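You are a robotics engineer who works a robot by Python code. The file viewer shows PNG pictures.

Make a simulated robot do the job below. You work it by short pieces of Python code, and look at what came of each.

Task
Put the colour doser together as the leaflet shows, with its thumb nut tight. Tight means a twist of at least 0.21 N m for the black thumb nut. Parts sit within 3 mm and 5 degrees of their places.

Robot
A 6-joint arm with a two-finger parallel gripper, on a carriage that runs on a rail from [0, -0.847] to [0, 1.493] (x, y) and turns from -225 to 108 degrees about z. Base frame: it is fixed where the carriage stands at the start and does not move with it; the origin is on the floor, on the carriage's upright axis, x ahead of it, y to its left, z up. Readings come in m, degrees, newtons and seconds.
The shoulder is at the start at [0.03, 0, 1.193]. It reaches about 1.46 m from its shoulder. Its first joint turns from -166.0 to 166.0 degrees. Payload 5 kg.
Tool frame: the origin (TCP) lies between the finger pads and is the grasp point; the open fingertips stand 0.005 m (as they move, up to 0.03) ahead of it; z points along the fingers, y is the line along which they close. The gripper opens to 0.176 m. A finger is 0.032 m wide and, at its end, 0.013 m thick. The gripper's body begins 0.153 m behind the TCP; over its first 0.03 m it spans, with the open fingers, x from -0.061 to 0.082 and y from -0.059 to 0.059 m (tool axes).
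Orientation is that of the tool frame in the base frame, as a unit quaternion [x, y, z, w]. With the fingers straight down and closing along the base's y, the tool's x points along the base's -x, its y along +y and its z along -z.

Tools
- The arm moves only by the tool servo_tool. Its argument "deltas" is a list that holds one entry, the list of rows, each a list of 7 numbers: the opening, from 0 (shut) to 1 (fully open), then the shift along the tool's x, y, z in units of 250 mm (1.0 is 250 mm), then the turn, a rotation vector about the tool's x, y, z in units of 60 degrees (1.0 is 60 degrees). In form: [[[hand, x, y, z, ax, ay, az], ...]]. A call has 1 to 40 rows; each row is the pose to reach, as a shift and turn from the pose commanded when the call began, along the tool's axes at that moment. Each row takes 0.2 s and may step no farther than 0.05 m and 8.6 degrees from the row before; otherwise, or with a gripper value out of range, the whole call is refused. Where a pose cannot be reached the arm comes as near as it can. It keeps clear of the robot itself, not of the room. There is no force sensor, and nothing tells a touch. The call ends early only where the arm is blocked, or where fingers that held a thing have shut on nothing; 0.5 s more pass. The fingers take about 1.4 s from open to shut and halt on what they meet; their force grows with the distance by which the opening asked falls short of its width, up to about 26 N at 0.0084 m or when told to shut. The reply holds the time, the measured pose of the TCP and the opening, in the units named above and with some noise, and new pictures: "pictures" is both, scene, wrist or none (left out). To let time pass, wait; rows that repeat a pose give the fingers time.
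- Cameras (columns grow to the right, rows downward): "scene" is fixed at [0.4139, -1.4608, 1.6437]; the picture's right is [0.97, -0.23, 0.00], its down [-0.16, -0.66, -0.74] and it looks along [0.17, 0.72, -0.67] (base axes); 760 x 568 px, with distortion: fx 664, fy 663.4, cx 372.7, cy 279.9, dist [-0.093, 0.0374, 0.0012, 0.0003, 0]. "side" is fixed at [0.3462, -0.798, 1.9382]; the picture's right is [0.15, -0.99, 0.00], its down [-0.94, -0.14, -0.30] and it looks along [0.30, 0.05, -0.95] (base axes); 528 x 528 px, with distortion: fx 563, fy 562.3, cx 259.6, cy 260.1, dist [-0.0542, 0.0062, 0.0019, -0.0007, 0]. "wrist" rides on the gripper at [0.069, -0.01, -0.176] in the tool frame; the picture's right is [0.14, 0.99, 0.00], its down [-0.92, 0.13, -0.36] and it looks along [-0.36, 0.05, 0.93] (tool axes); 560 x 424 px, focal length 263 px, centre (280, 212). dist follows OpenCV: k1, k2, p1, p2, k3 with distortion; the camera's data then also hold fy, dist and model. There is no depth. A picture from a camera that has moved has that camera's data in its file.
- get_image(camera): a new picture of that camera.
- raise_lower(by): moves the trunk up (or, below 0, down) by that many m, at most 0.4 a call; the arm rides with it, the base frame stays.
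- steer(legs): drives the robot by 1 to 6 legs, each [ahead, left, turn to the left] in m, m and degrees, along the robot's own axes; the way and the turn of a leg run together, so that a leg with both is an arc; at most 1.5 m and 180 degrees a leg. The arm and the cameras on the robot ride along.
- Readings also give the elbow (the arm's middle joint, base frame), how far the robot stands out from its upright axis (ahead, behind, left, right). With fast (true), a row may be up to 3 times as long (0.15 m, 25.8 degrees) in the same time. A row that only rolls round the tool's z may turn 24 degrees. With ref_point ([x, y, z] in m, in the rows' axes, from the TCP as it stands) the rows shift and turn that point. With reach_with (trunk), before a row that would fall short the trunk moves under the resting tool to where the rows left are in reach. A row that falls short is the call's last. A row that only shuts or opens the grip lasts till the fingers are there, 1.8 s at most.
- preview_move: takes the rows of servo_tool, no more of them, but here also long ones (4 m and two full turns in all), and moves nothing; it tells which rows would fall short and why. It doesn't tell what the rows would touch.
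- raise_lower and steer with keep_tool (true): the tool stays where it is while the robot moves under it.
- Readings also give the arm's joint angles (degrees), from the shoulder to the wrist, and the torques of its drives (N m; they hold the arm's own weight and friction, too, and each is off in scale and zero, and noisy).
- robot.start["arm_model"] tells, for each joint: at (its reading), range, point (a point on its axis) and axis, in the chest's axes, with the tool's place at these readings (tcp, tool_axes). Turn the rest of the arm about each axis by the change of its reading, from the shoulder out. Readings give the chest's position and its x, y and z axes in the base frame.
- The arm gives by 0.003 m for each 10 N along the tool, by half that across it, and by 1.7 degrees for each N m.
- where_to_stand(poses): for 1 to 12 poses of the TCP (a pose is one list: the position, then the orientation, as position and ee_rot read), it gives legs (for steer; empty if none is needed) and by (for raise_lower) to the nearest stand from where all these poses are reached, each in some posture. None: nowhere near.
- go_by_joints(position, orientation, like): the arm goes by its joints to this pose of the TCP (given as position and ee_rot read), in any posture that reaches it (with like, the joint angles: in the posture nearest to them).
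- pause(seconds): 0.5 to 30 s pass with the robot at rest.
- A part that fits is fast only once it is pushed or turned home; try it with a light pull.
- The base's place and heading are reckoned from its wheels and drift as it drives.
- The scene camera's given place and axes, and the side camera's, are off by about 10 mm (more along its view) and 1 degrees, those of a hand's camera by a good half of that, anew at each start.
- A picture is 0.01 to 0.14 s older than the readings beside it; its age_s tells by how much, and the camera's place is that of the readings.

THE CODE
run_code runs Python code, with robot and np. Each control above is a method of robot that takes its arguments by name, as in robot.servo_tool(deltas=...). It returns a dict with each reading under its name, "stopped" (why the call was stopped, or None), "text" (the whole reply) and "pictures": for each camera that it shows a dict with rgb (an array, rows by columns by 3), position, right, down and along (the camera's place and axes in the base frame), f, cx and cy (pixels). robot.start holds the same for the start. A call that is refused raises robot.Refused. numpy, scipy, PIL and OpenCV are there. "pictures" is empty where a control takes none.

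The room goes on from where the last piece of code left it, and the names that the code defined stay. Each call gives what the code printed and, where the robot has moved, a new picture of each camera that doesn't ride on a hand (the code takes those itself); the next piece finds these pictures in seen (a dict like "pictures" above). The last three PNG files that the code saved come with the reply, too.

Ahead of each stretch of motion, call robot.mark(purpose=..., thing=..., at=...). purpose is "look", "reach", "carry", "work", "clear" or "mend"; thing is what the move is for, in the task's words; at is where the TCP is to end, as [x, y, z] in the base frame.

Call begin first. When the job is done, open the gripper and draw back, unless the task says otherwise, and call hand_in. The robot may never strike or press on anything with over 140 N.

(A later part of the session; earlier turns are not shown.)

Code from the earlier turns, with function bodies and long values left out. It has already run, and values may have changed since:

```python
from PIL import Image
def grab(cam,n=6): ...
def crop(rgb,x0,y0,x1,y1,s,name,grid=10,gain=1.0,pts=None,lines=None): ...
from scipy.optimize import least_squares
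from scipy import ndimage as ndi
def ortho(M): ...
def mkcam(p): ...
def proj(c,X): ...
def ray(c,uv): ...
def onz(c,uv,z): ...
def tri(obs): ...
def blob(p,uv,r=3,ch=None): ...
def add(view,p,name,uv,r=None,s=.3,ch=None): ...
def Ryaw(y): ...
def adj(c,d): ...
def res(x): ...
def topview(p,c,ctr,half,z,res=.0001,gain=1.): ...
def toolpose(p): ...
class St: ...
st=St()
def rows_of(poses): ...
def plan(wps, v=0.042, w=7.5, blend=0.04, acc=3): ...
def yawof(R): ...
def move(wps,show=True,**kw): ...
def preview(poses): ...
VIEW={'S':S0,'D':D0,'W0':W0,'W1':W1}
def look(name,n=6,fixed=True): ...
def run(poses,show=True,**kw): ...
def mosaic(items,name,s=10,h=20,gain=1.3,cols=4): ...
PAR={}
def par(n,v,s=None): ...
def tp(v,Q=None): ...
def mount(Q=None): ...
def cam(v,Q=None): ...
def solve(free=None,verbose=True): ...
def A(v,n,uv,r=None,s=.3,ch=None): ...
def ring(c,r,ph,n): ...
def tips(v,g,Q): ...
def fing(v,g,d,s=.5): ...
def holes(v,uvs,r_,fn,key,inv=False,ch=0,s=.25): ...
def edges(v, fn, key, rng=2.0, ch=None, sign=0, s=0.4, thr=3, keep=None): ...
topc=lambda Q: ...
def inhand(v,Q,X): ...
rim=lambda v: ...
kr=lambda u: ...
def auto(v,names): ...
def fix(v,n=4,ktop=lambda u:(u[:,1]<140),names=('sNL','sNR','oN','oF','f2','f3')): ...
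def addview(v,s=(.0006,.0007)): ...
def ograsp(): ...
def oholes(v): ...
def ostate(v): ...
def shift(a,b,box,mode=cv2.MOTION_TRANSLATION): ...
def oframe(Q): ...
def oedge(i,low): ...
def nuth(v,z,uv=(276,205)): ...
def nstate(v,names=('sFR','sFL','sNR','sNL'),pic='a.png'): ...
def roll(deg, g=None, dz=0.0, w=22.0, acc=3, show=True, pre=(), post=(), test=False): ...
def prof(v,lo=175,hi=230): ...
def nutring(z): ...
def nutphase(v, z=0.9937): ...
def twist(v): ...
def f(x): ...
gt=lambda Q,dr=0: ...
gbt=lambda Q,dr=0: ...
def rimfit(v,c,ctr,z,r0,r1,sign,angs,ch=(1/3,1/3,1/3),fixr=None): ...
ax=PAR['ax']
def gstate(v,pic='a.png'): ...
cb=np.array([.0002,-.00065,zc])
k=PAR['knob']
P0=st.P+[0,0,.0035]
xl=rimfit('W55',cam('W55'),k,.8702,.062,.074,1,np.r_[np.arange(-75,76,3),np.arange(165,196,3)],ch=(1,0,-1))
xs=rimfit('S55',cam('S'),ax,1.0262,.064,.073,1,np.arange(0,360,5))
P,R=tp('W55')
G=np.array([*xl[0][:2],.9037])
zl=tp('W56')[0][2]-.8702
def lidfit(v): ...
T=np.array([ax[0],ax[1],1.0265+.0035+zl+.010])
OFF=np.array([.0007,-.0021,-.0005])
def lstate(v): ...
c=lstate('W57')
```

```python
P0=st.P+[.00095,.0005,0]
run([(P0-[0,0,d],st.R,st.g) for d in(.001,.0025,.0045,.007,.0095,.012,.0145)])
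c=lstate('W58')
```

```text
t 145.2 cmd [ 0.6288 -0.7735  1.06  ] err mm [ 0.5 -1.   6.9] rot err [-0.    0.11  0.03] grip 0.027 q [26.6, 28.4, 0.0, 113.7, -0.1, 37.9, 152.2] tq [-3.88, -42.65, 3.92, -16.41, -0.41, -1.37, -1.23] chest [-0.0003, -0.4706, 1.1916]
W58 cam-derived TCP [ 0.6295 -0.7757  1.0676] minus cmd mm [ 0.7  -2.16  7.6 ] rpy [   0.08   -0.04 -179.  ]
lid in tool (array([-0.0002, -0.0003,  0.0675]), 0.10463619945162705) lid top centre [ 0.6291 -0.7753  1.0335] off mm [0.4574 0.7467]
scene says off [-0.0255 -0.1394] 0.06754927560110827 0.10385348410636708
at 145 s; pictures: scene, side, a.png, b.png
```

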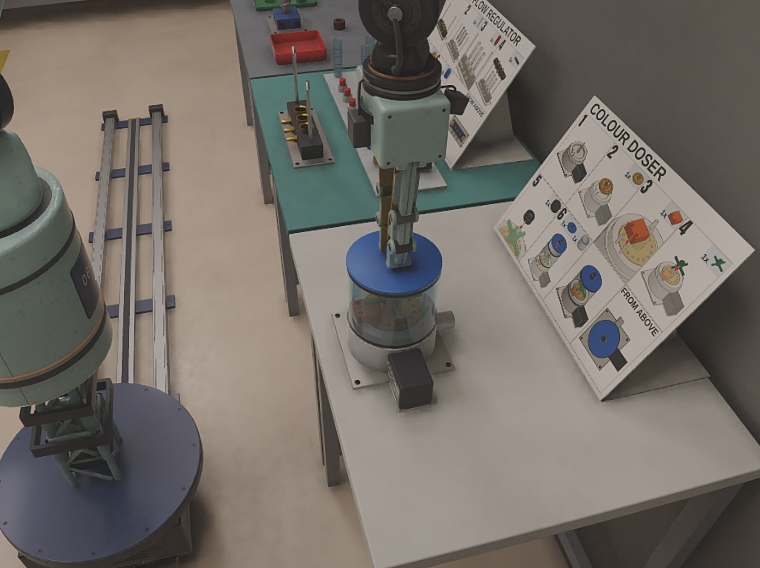

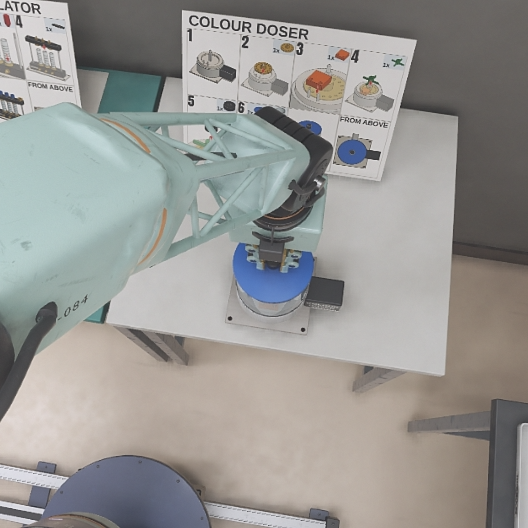

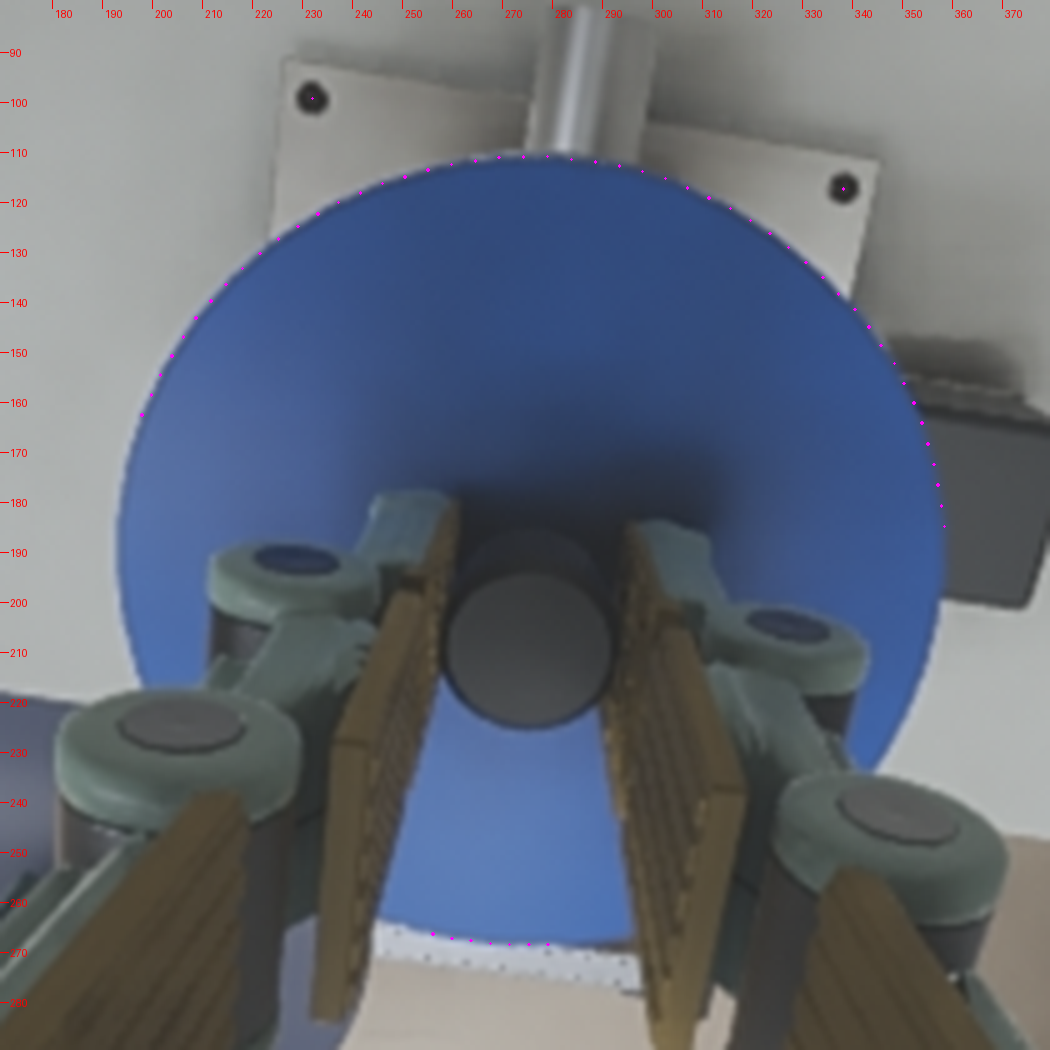

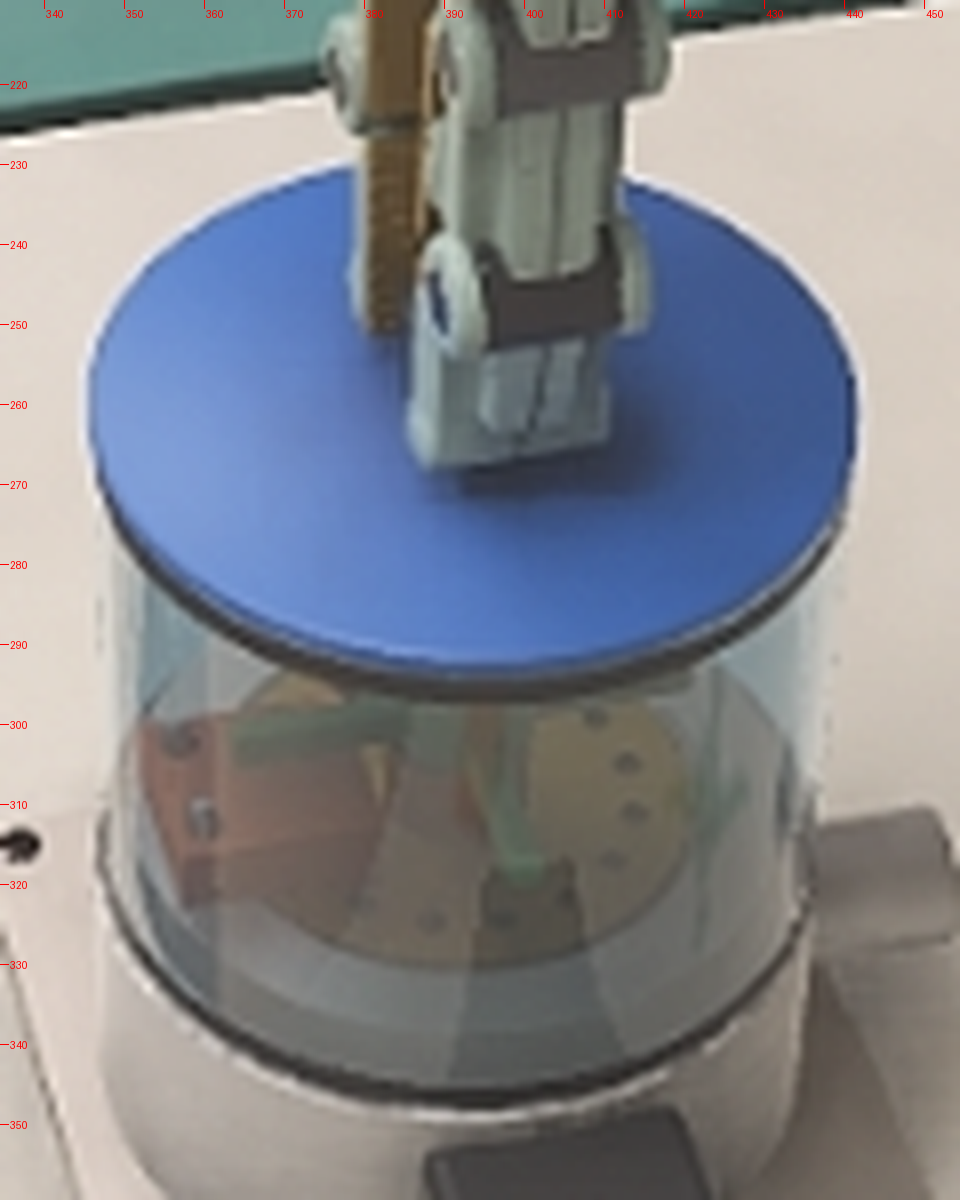

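```python
def col(v,u,v0,v1,ch):
    t=np.arange(v0,v1,.05); g=VIEW[v]['f32']@np.array(ch); pr=np.mean([ndi.map_coordinates(g,[t,0*t+u+k],order=3) for k in range(-3,4)],0); d=np.gradient(pr,t); return t[d.argmin()],t[d.argmax()]
far=col('S55',392,228,238,[1/3]*3); near=col('S55',394,292,300,[1/3]*3); print('band edges',far,near)
for name,uv in(('far top',(392,far[0])),('far bottom',(392,far[1])),('near top',(394,near[0])),('near bottom',(394,near[1]))):
    print(name,least_squares(lambda z:np.linalg.norm(onz(cam('S'),np.array(uv,float),z[0])[:2]-PAR['ax'])-.067,[1.03]).x)
le=col('S58',394,288,298,[1,0,-1])[1]; print('lid lower edge',le,least_squares(lambda z:np.linalg.norm(onz(cam('S'),np.array([394,le]),z[0])[:2]-PAR['ax'])-.0673,[1.03]).x)
for i,v in enumerate(('S55','S58')): crop(VIEW[v]['rgb'],340,255,448,305,13,f'/tmp/{i}.bmp',gain=1.6,grid=5)
Image.fromarray(np.vstack([np.array(Image.open(f'/tmp/{i}.bmp')) for i in(0,1)])).save('a.png')
```

```text
band edges (np.float64(231.45000000000078), np.float64(234.70000000000152)) (np.float64(294.1500000000005), np.float64(292.5000000000001))
far top [1.0291]
far bottom [1.023]
near top [1.029]
near bottom [1.032]
lid lower edge 293.3500000000012 [1.0307]
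at 145 s; pictures: a.png
```

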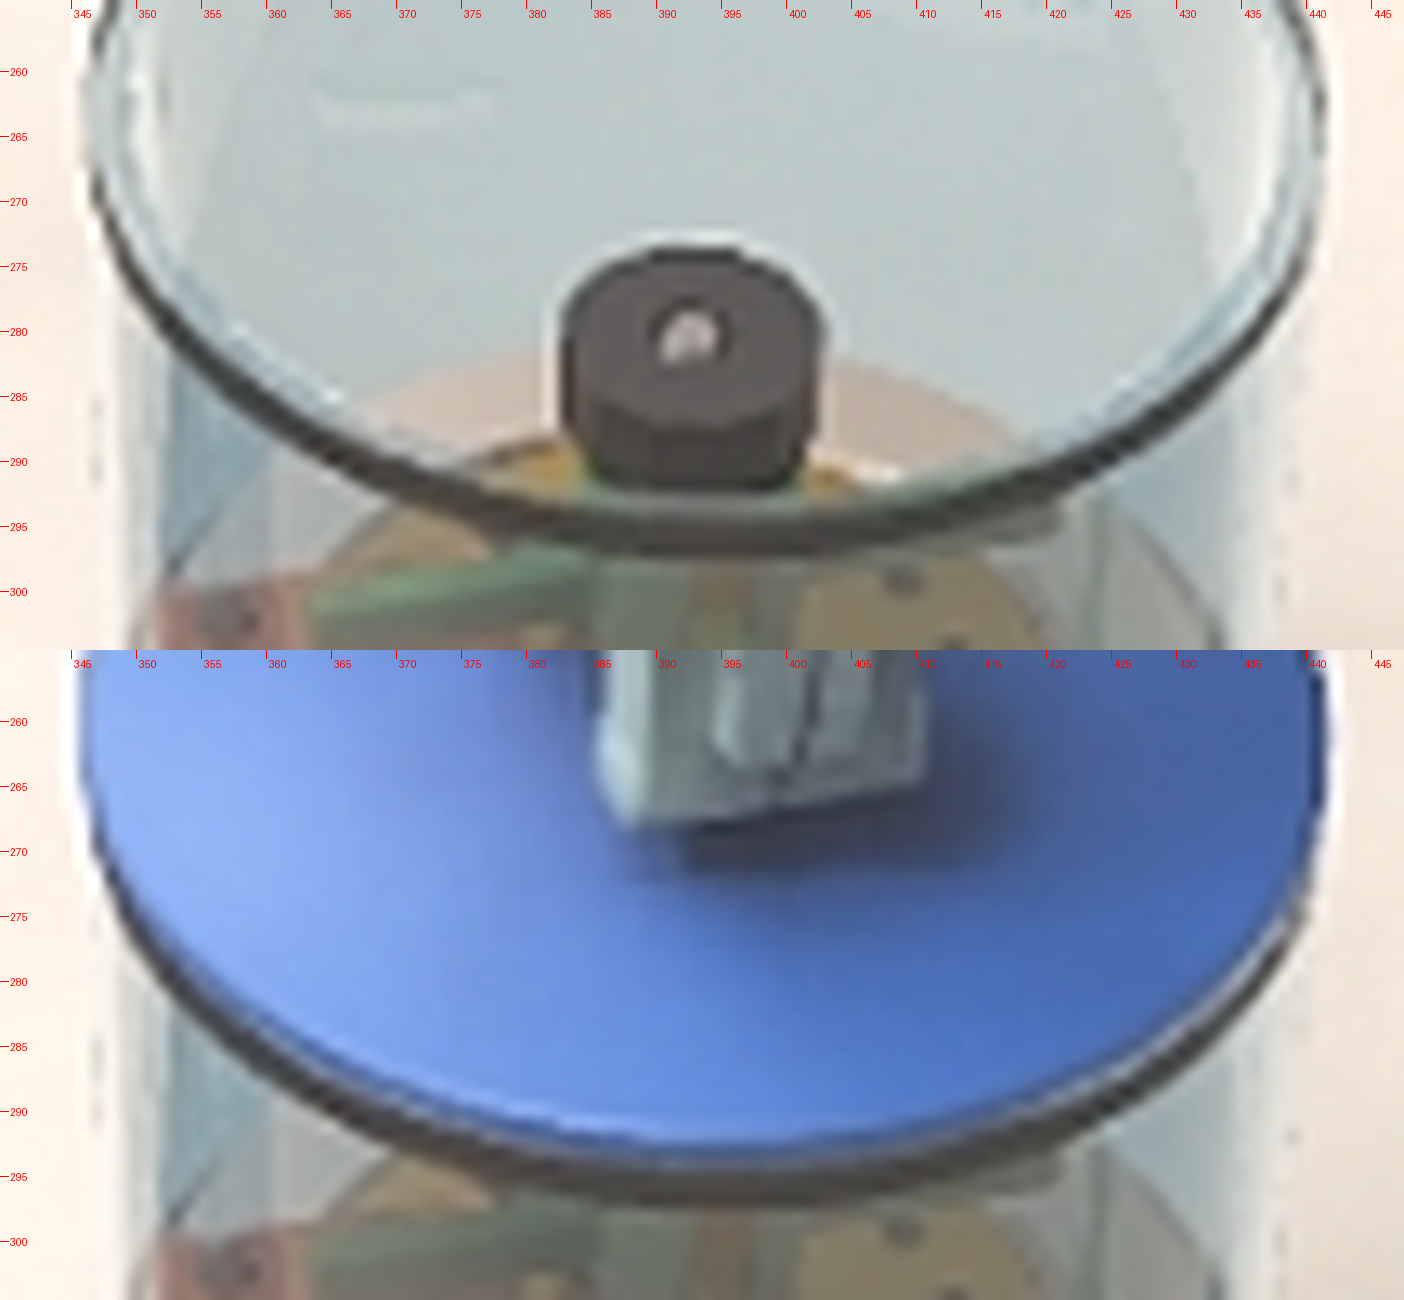

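```python
robot.mark(purpose='clear',thing='blue lid',at=[.55,-.70,1.21])
P0=st.P+[0,0,.0068]
run([(P0,st.R,0.),(P0,st.R,.055)])
move([(P0+[0,0,.10],None,.08),([.55,-.70,1.21],None,.12)])
look('W59',6); addview('W59')
xs=rimfit('S59',cam('S'),ax,1.0335,.063,.073,1,np.r_[np.arange(-35,55,3),np.arange(100,185,3)],ch=(1,0,-1)); print('lid off',(xs[0][:2]-PAR['ax'])*1e3,xs[0][2],col('S59',394,288,298,[1,0,-1])[1])
print('nut shift since tight',shift('S49','S55',(384,271,401,279)))
crop(VIEW['S59']['rgb'],315,205,475,415,6,'a.png',gain=1.4,grid=0); crop(VIEW['W59']['rgb'],160,0,460,220,4,'b.png',grid=0); crop(VIEW['D59']['rgb'],205,215,365,345,6,'c.png',grid=0)
```

```text
t 146.2 cmd [ 0.6288 -0.7735  1.0668] err mm [ 0.6 -1.  -0.2] rot err [-0.    0.11  0.03] grip 0.0549 q [26.6, 28.4, 0.0, 113.8, -0.1, 37.9, 152.2] tq [-5.78, -53.07, 4.11, -21.01, -0.12, -0.99, -1.08] chest [0.0002, -0.4709, 1.1914]
t 148.0 cmd [ 0.55 -0.7   1.21] err mm [ 0.9 -1.8  0.2] rot err [-0.23 -0.23 -0.08] grip 0.1195 q [23.6, 12.3, 0.0, 118.6, 0.0, 48.7, 155.2] tq [-3.64, -39.04, 5.36, -23.58, 0.19, -0.86, -1.08] chest [0.0004, -0.4709, 1.1914]
W59 cam-derived TCP [ 0.5525 -0.7025  1.2107] minus cmd mm [ 2.45 -2.48  0.68] rpy [   0.17    0.3  -179.19]
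lid off [-0.0076 -0.1227] 0.06754656095538797 293.3000000000012
nut shift since tight (array([-0.02, -0.03]), 0.999)
at 148 s; pictures: scene, side, a.png, b.png, c.png
```

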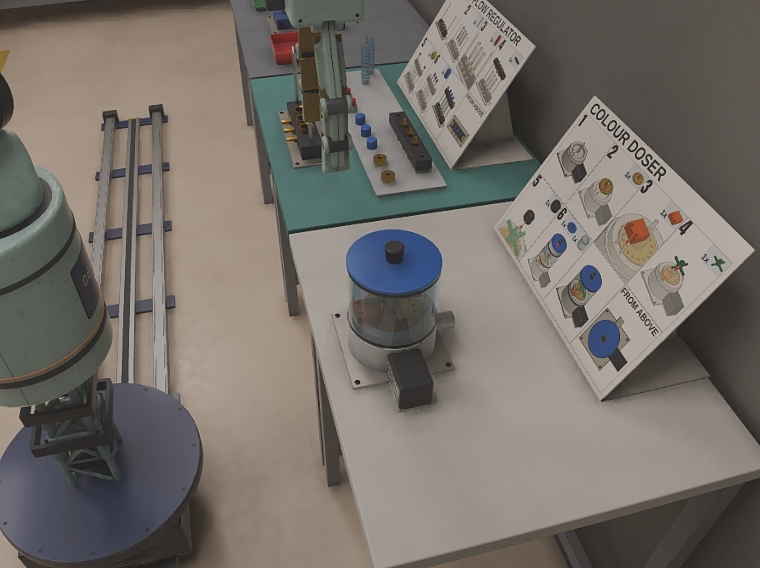

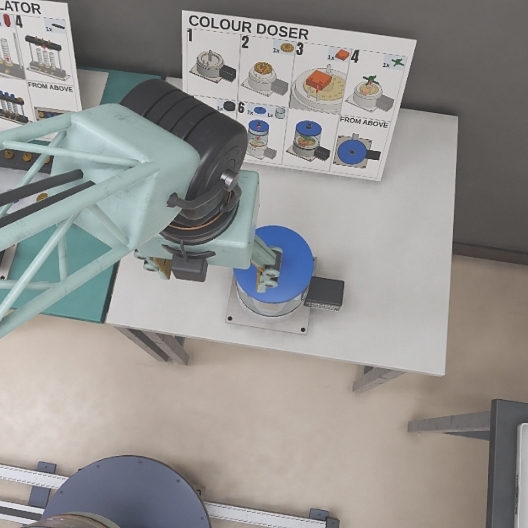

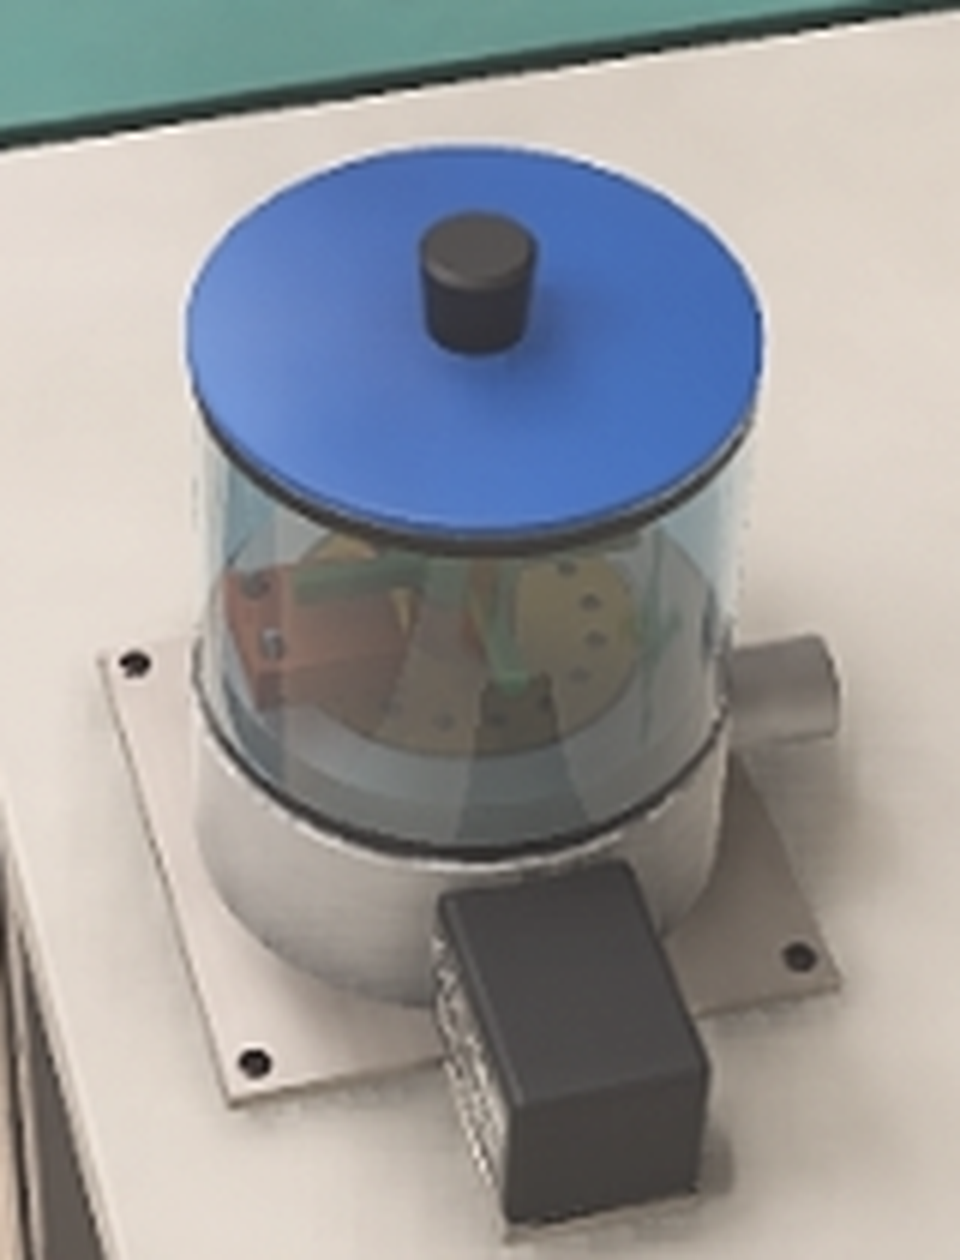

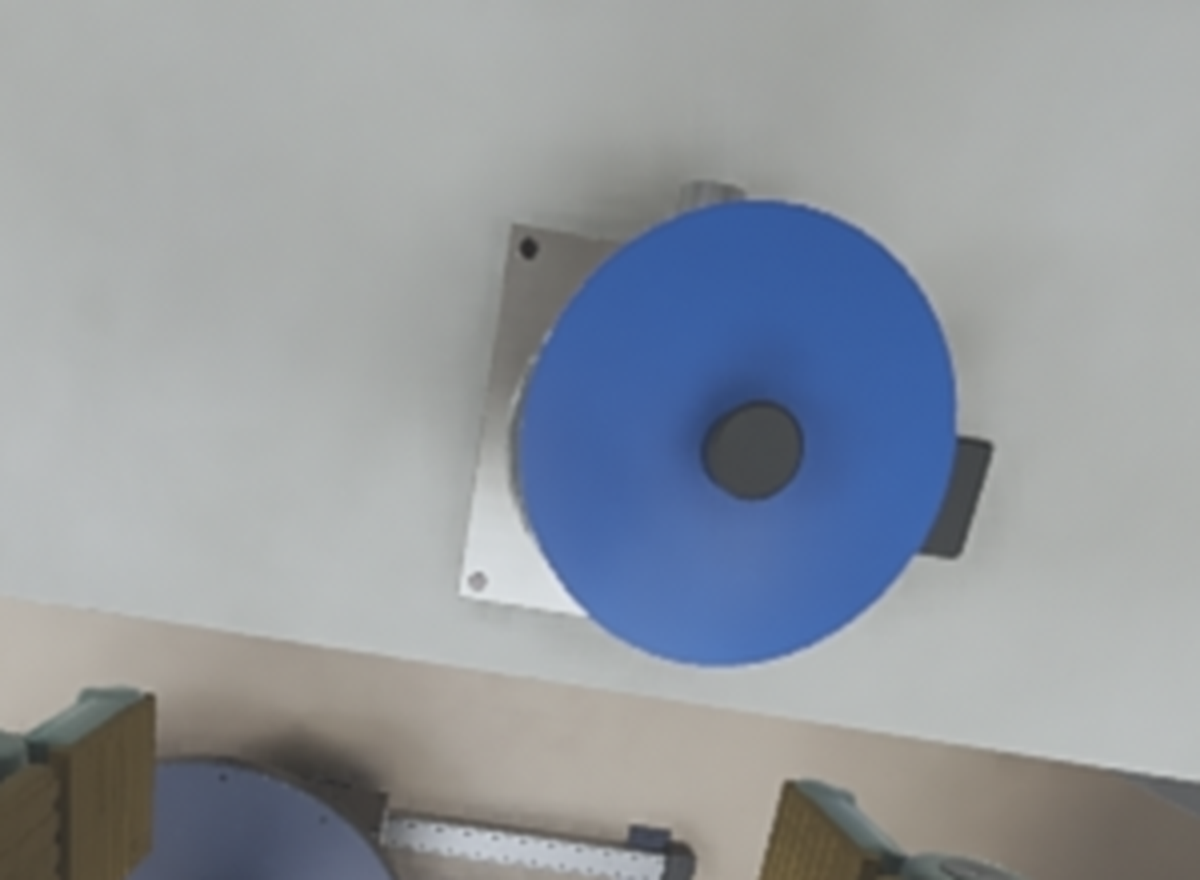

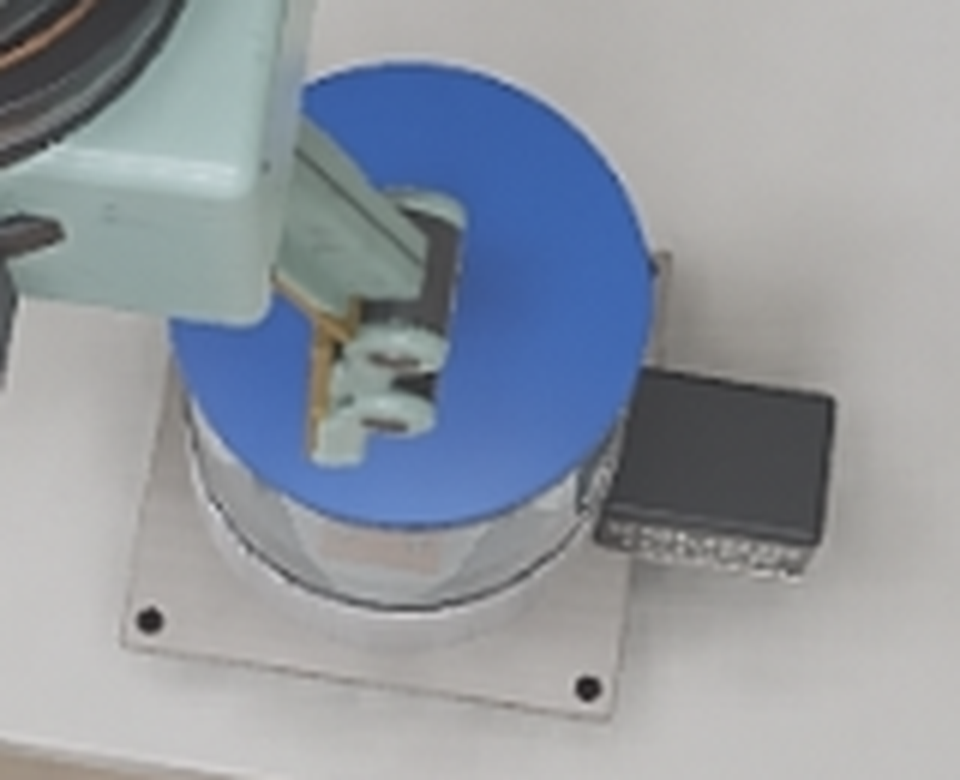

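Request:
hand_in()

```text
Handed in.
```

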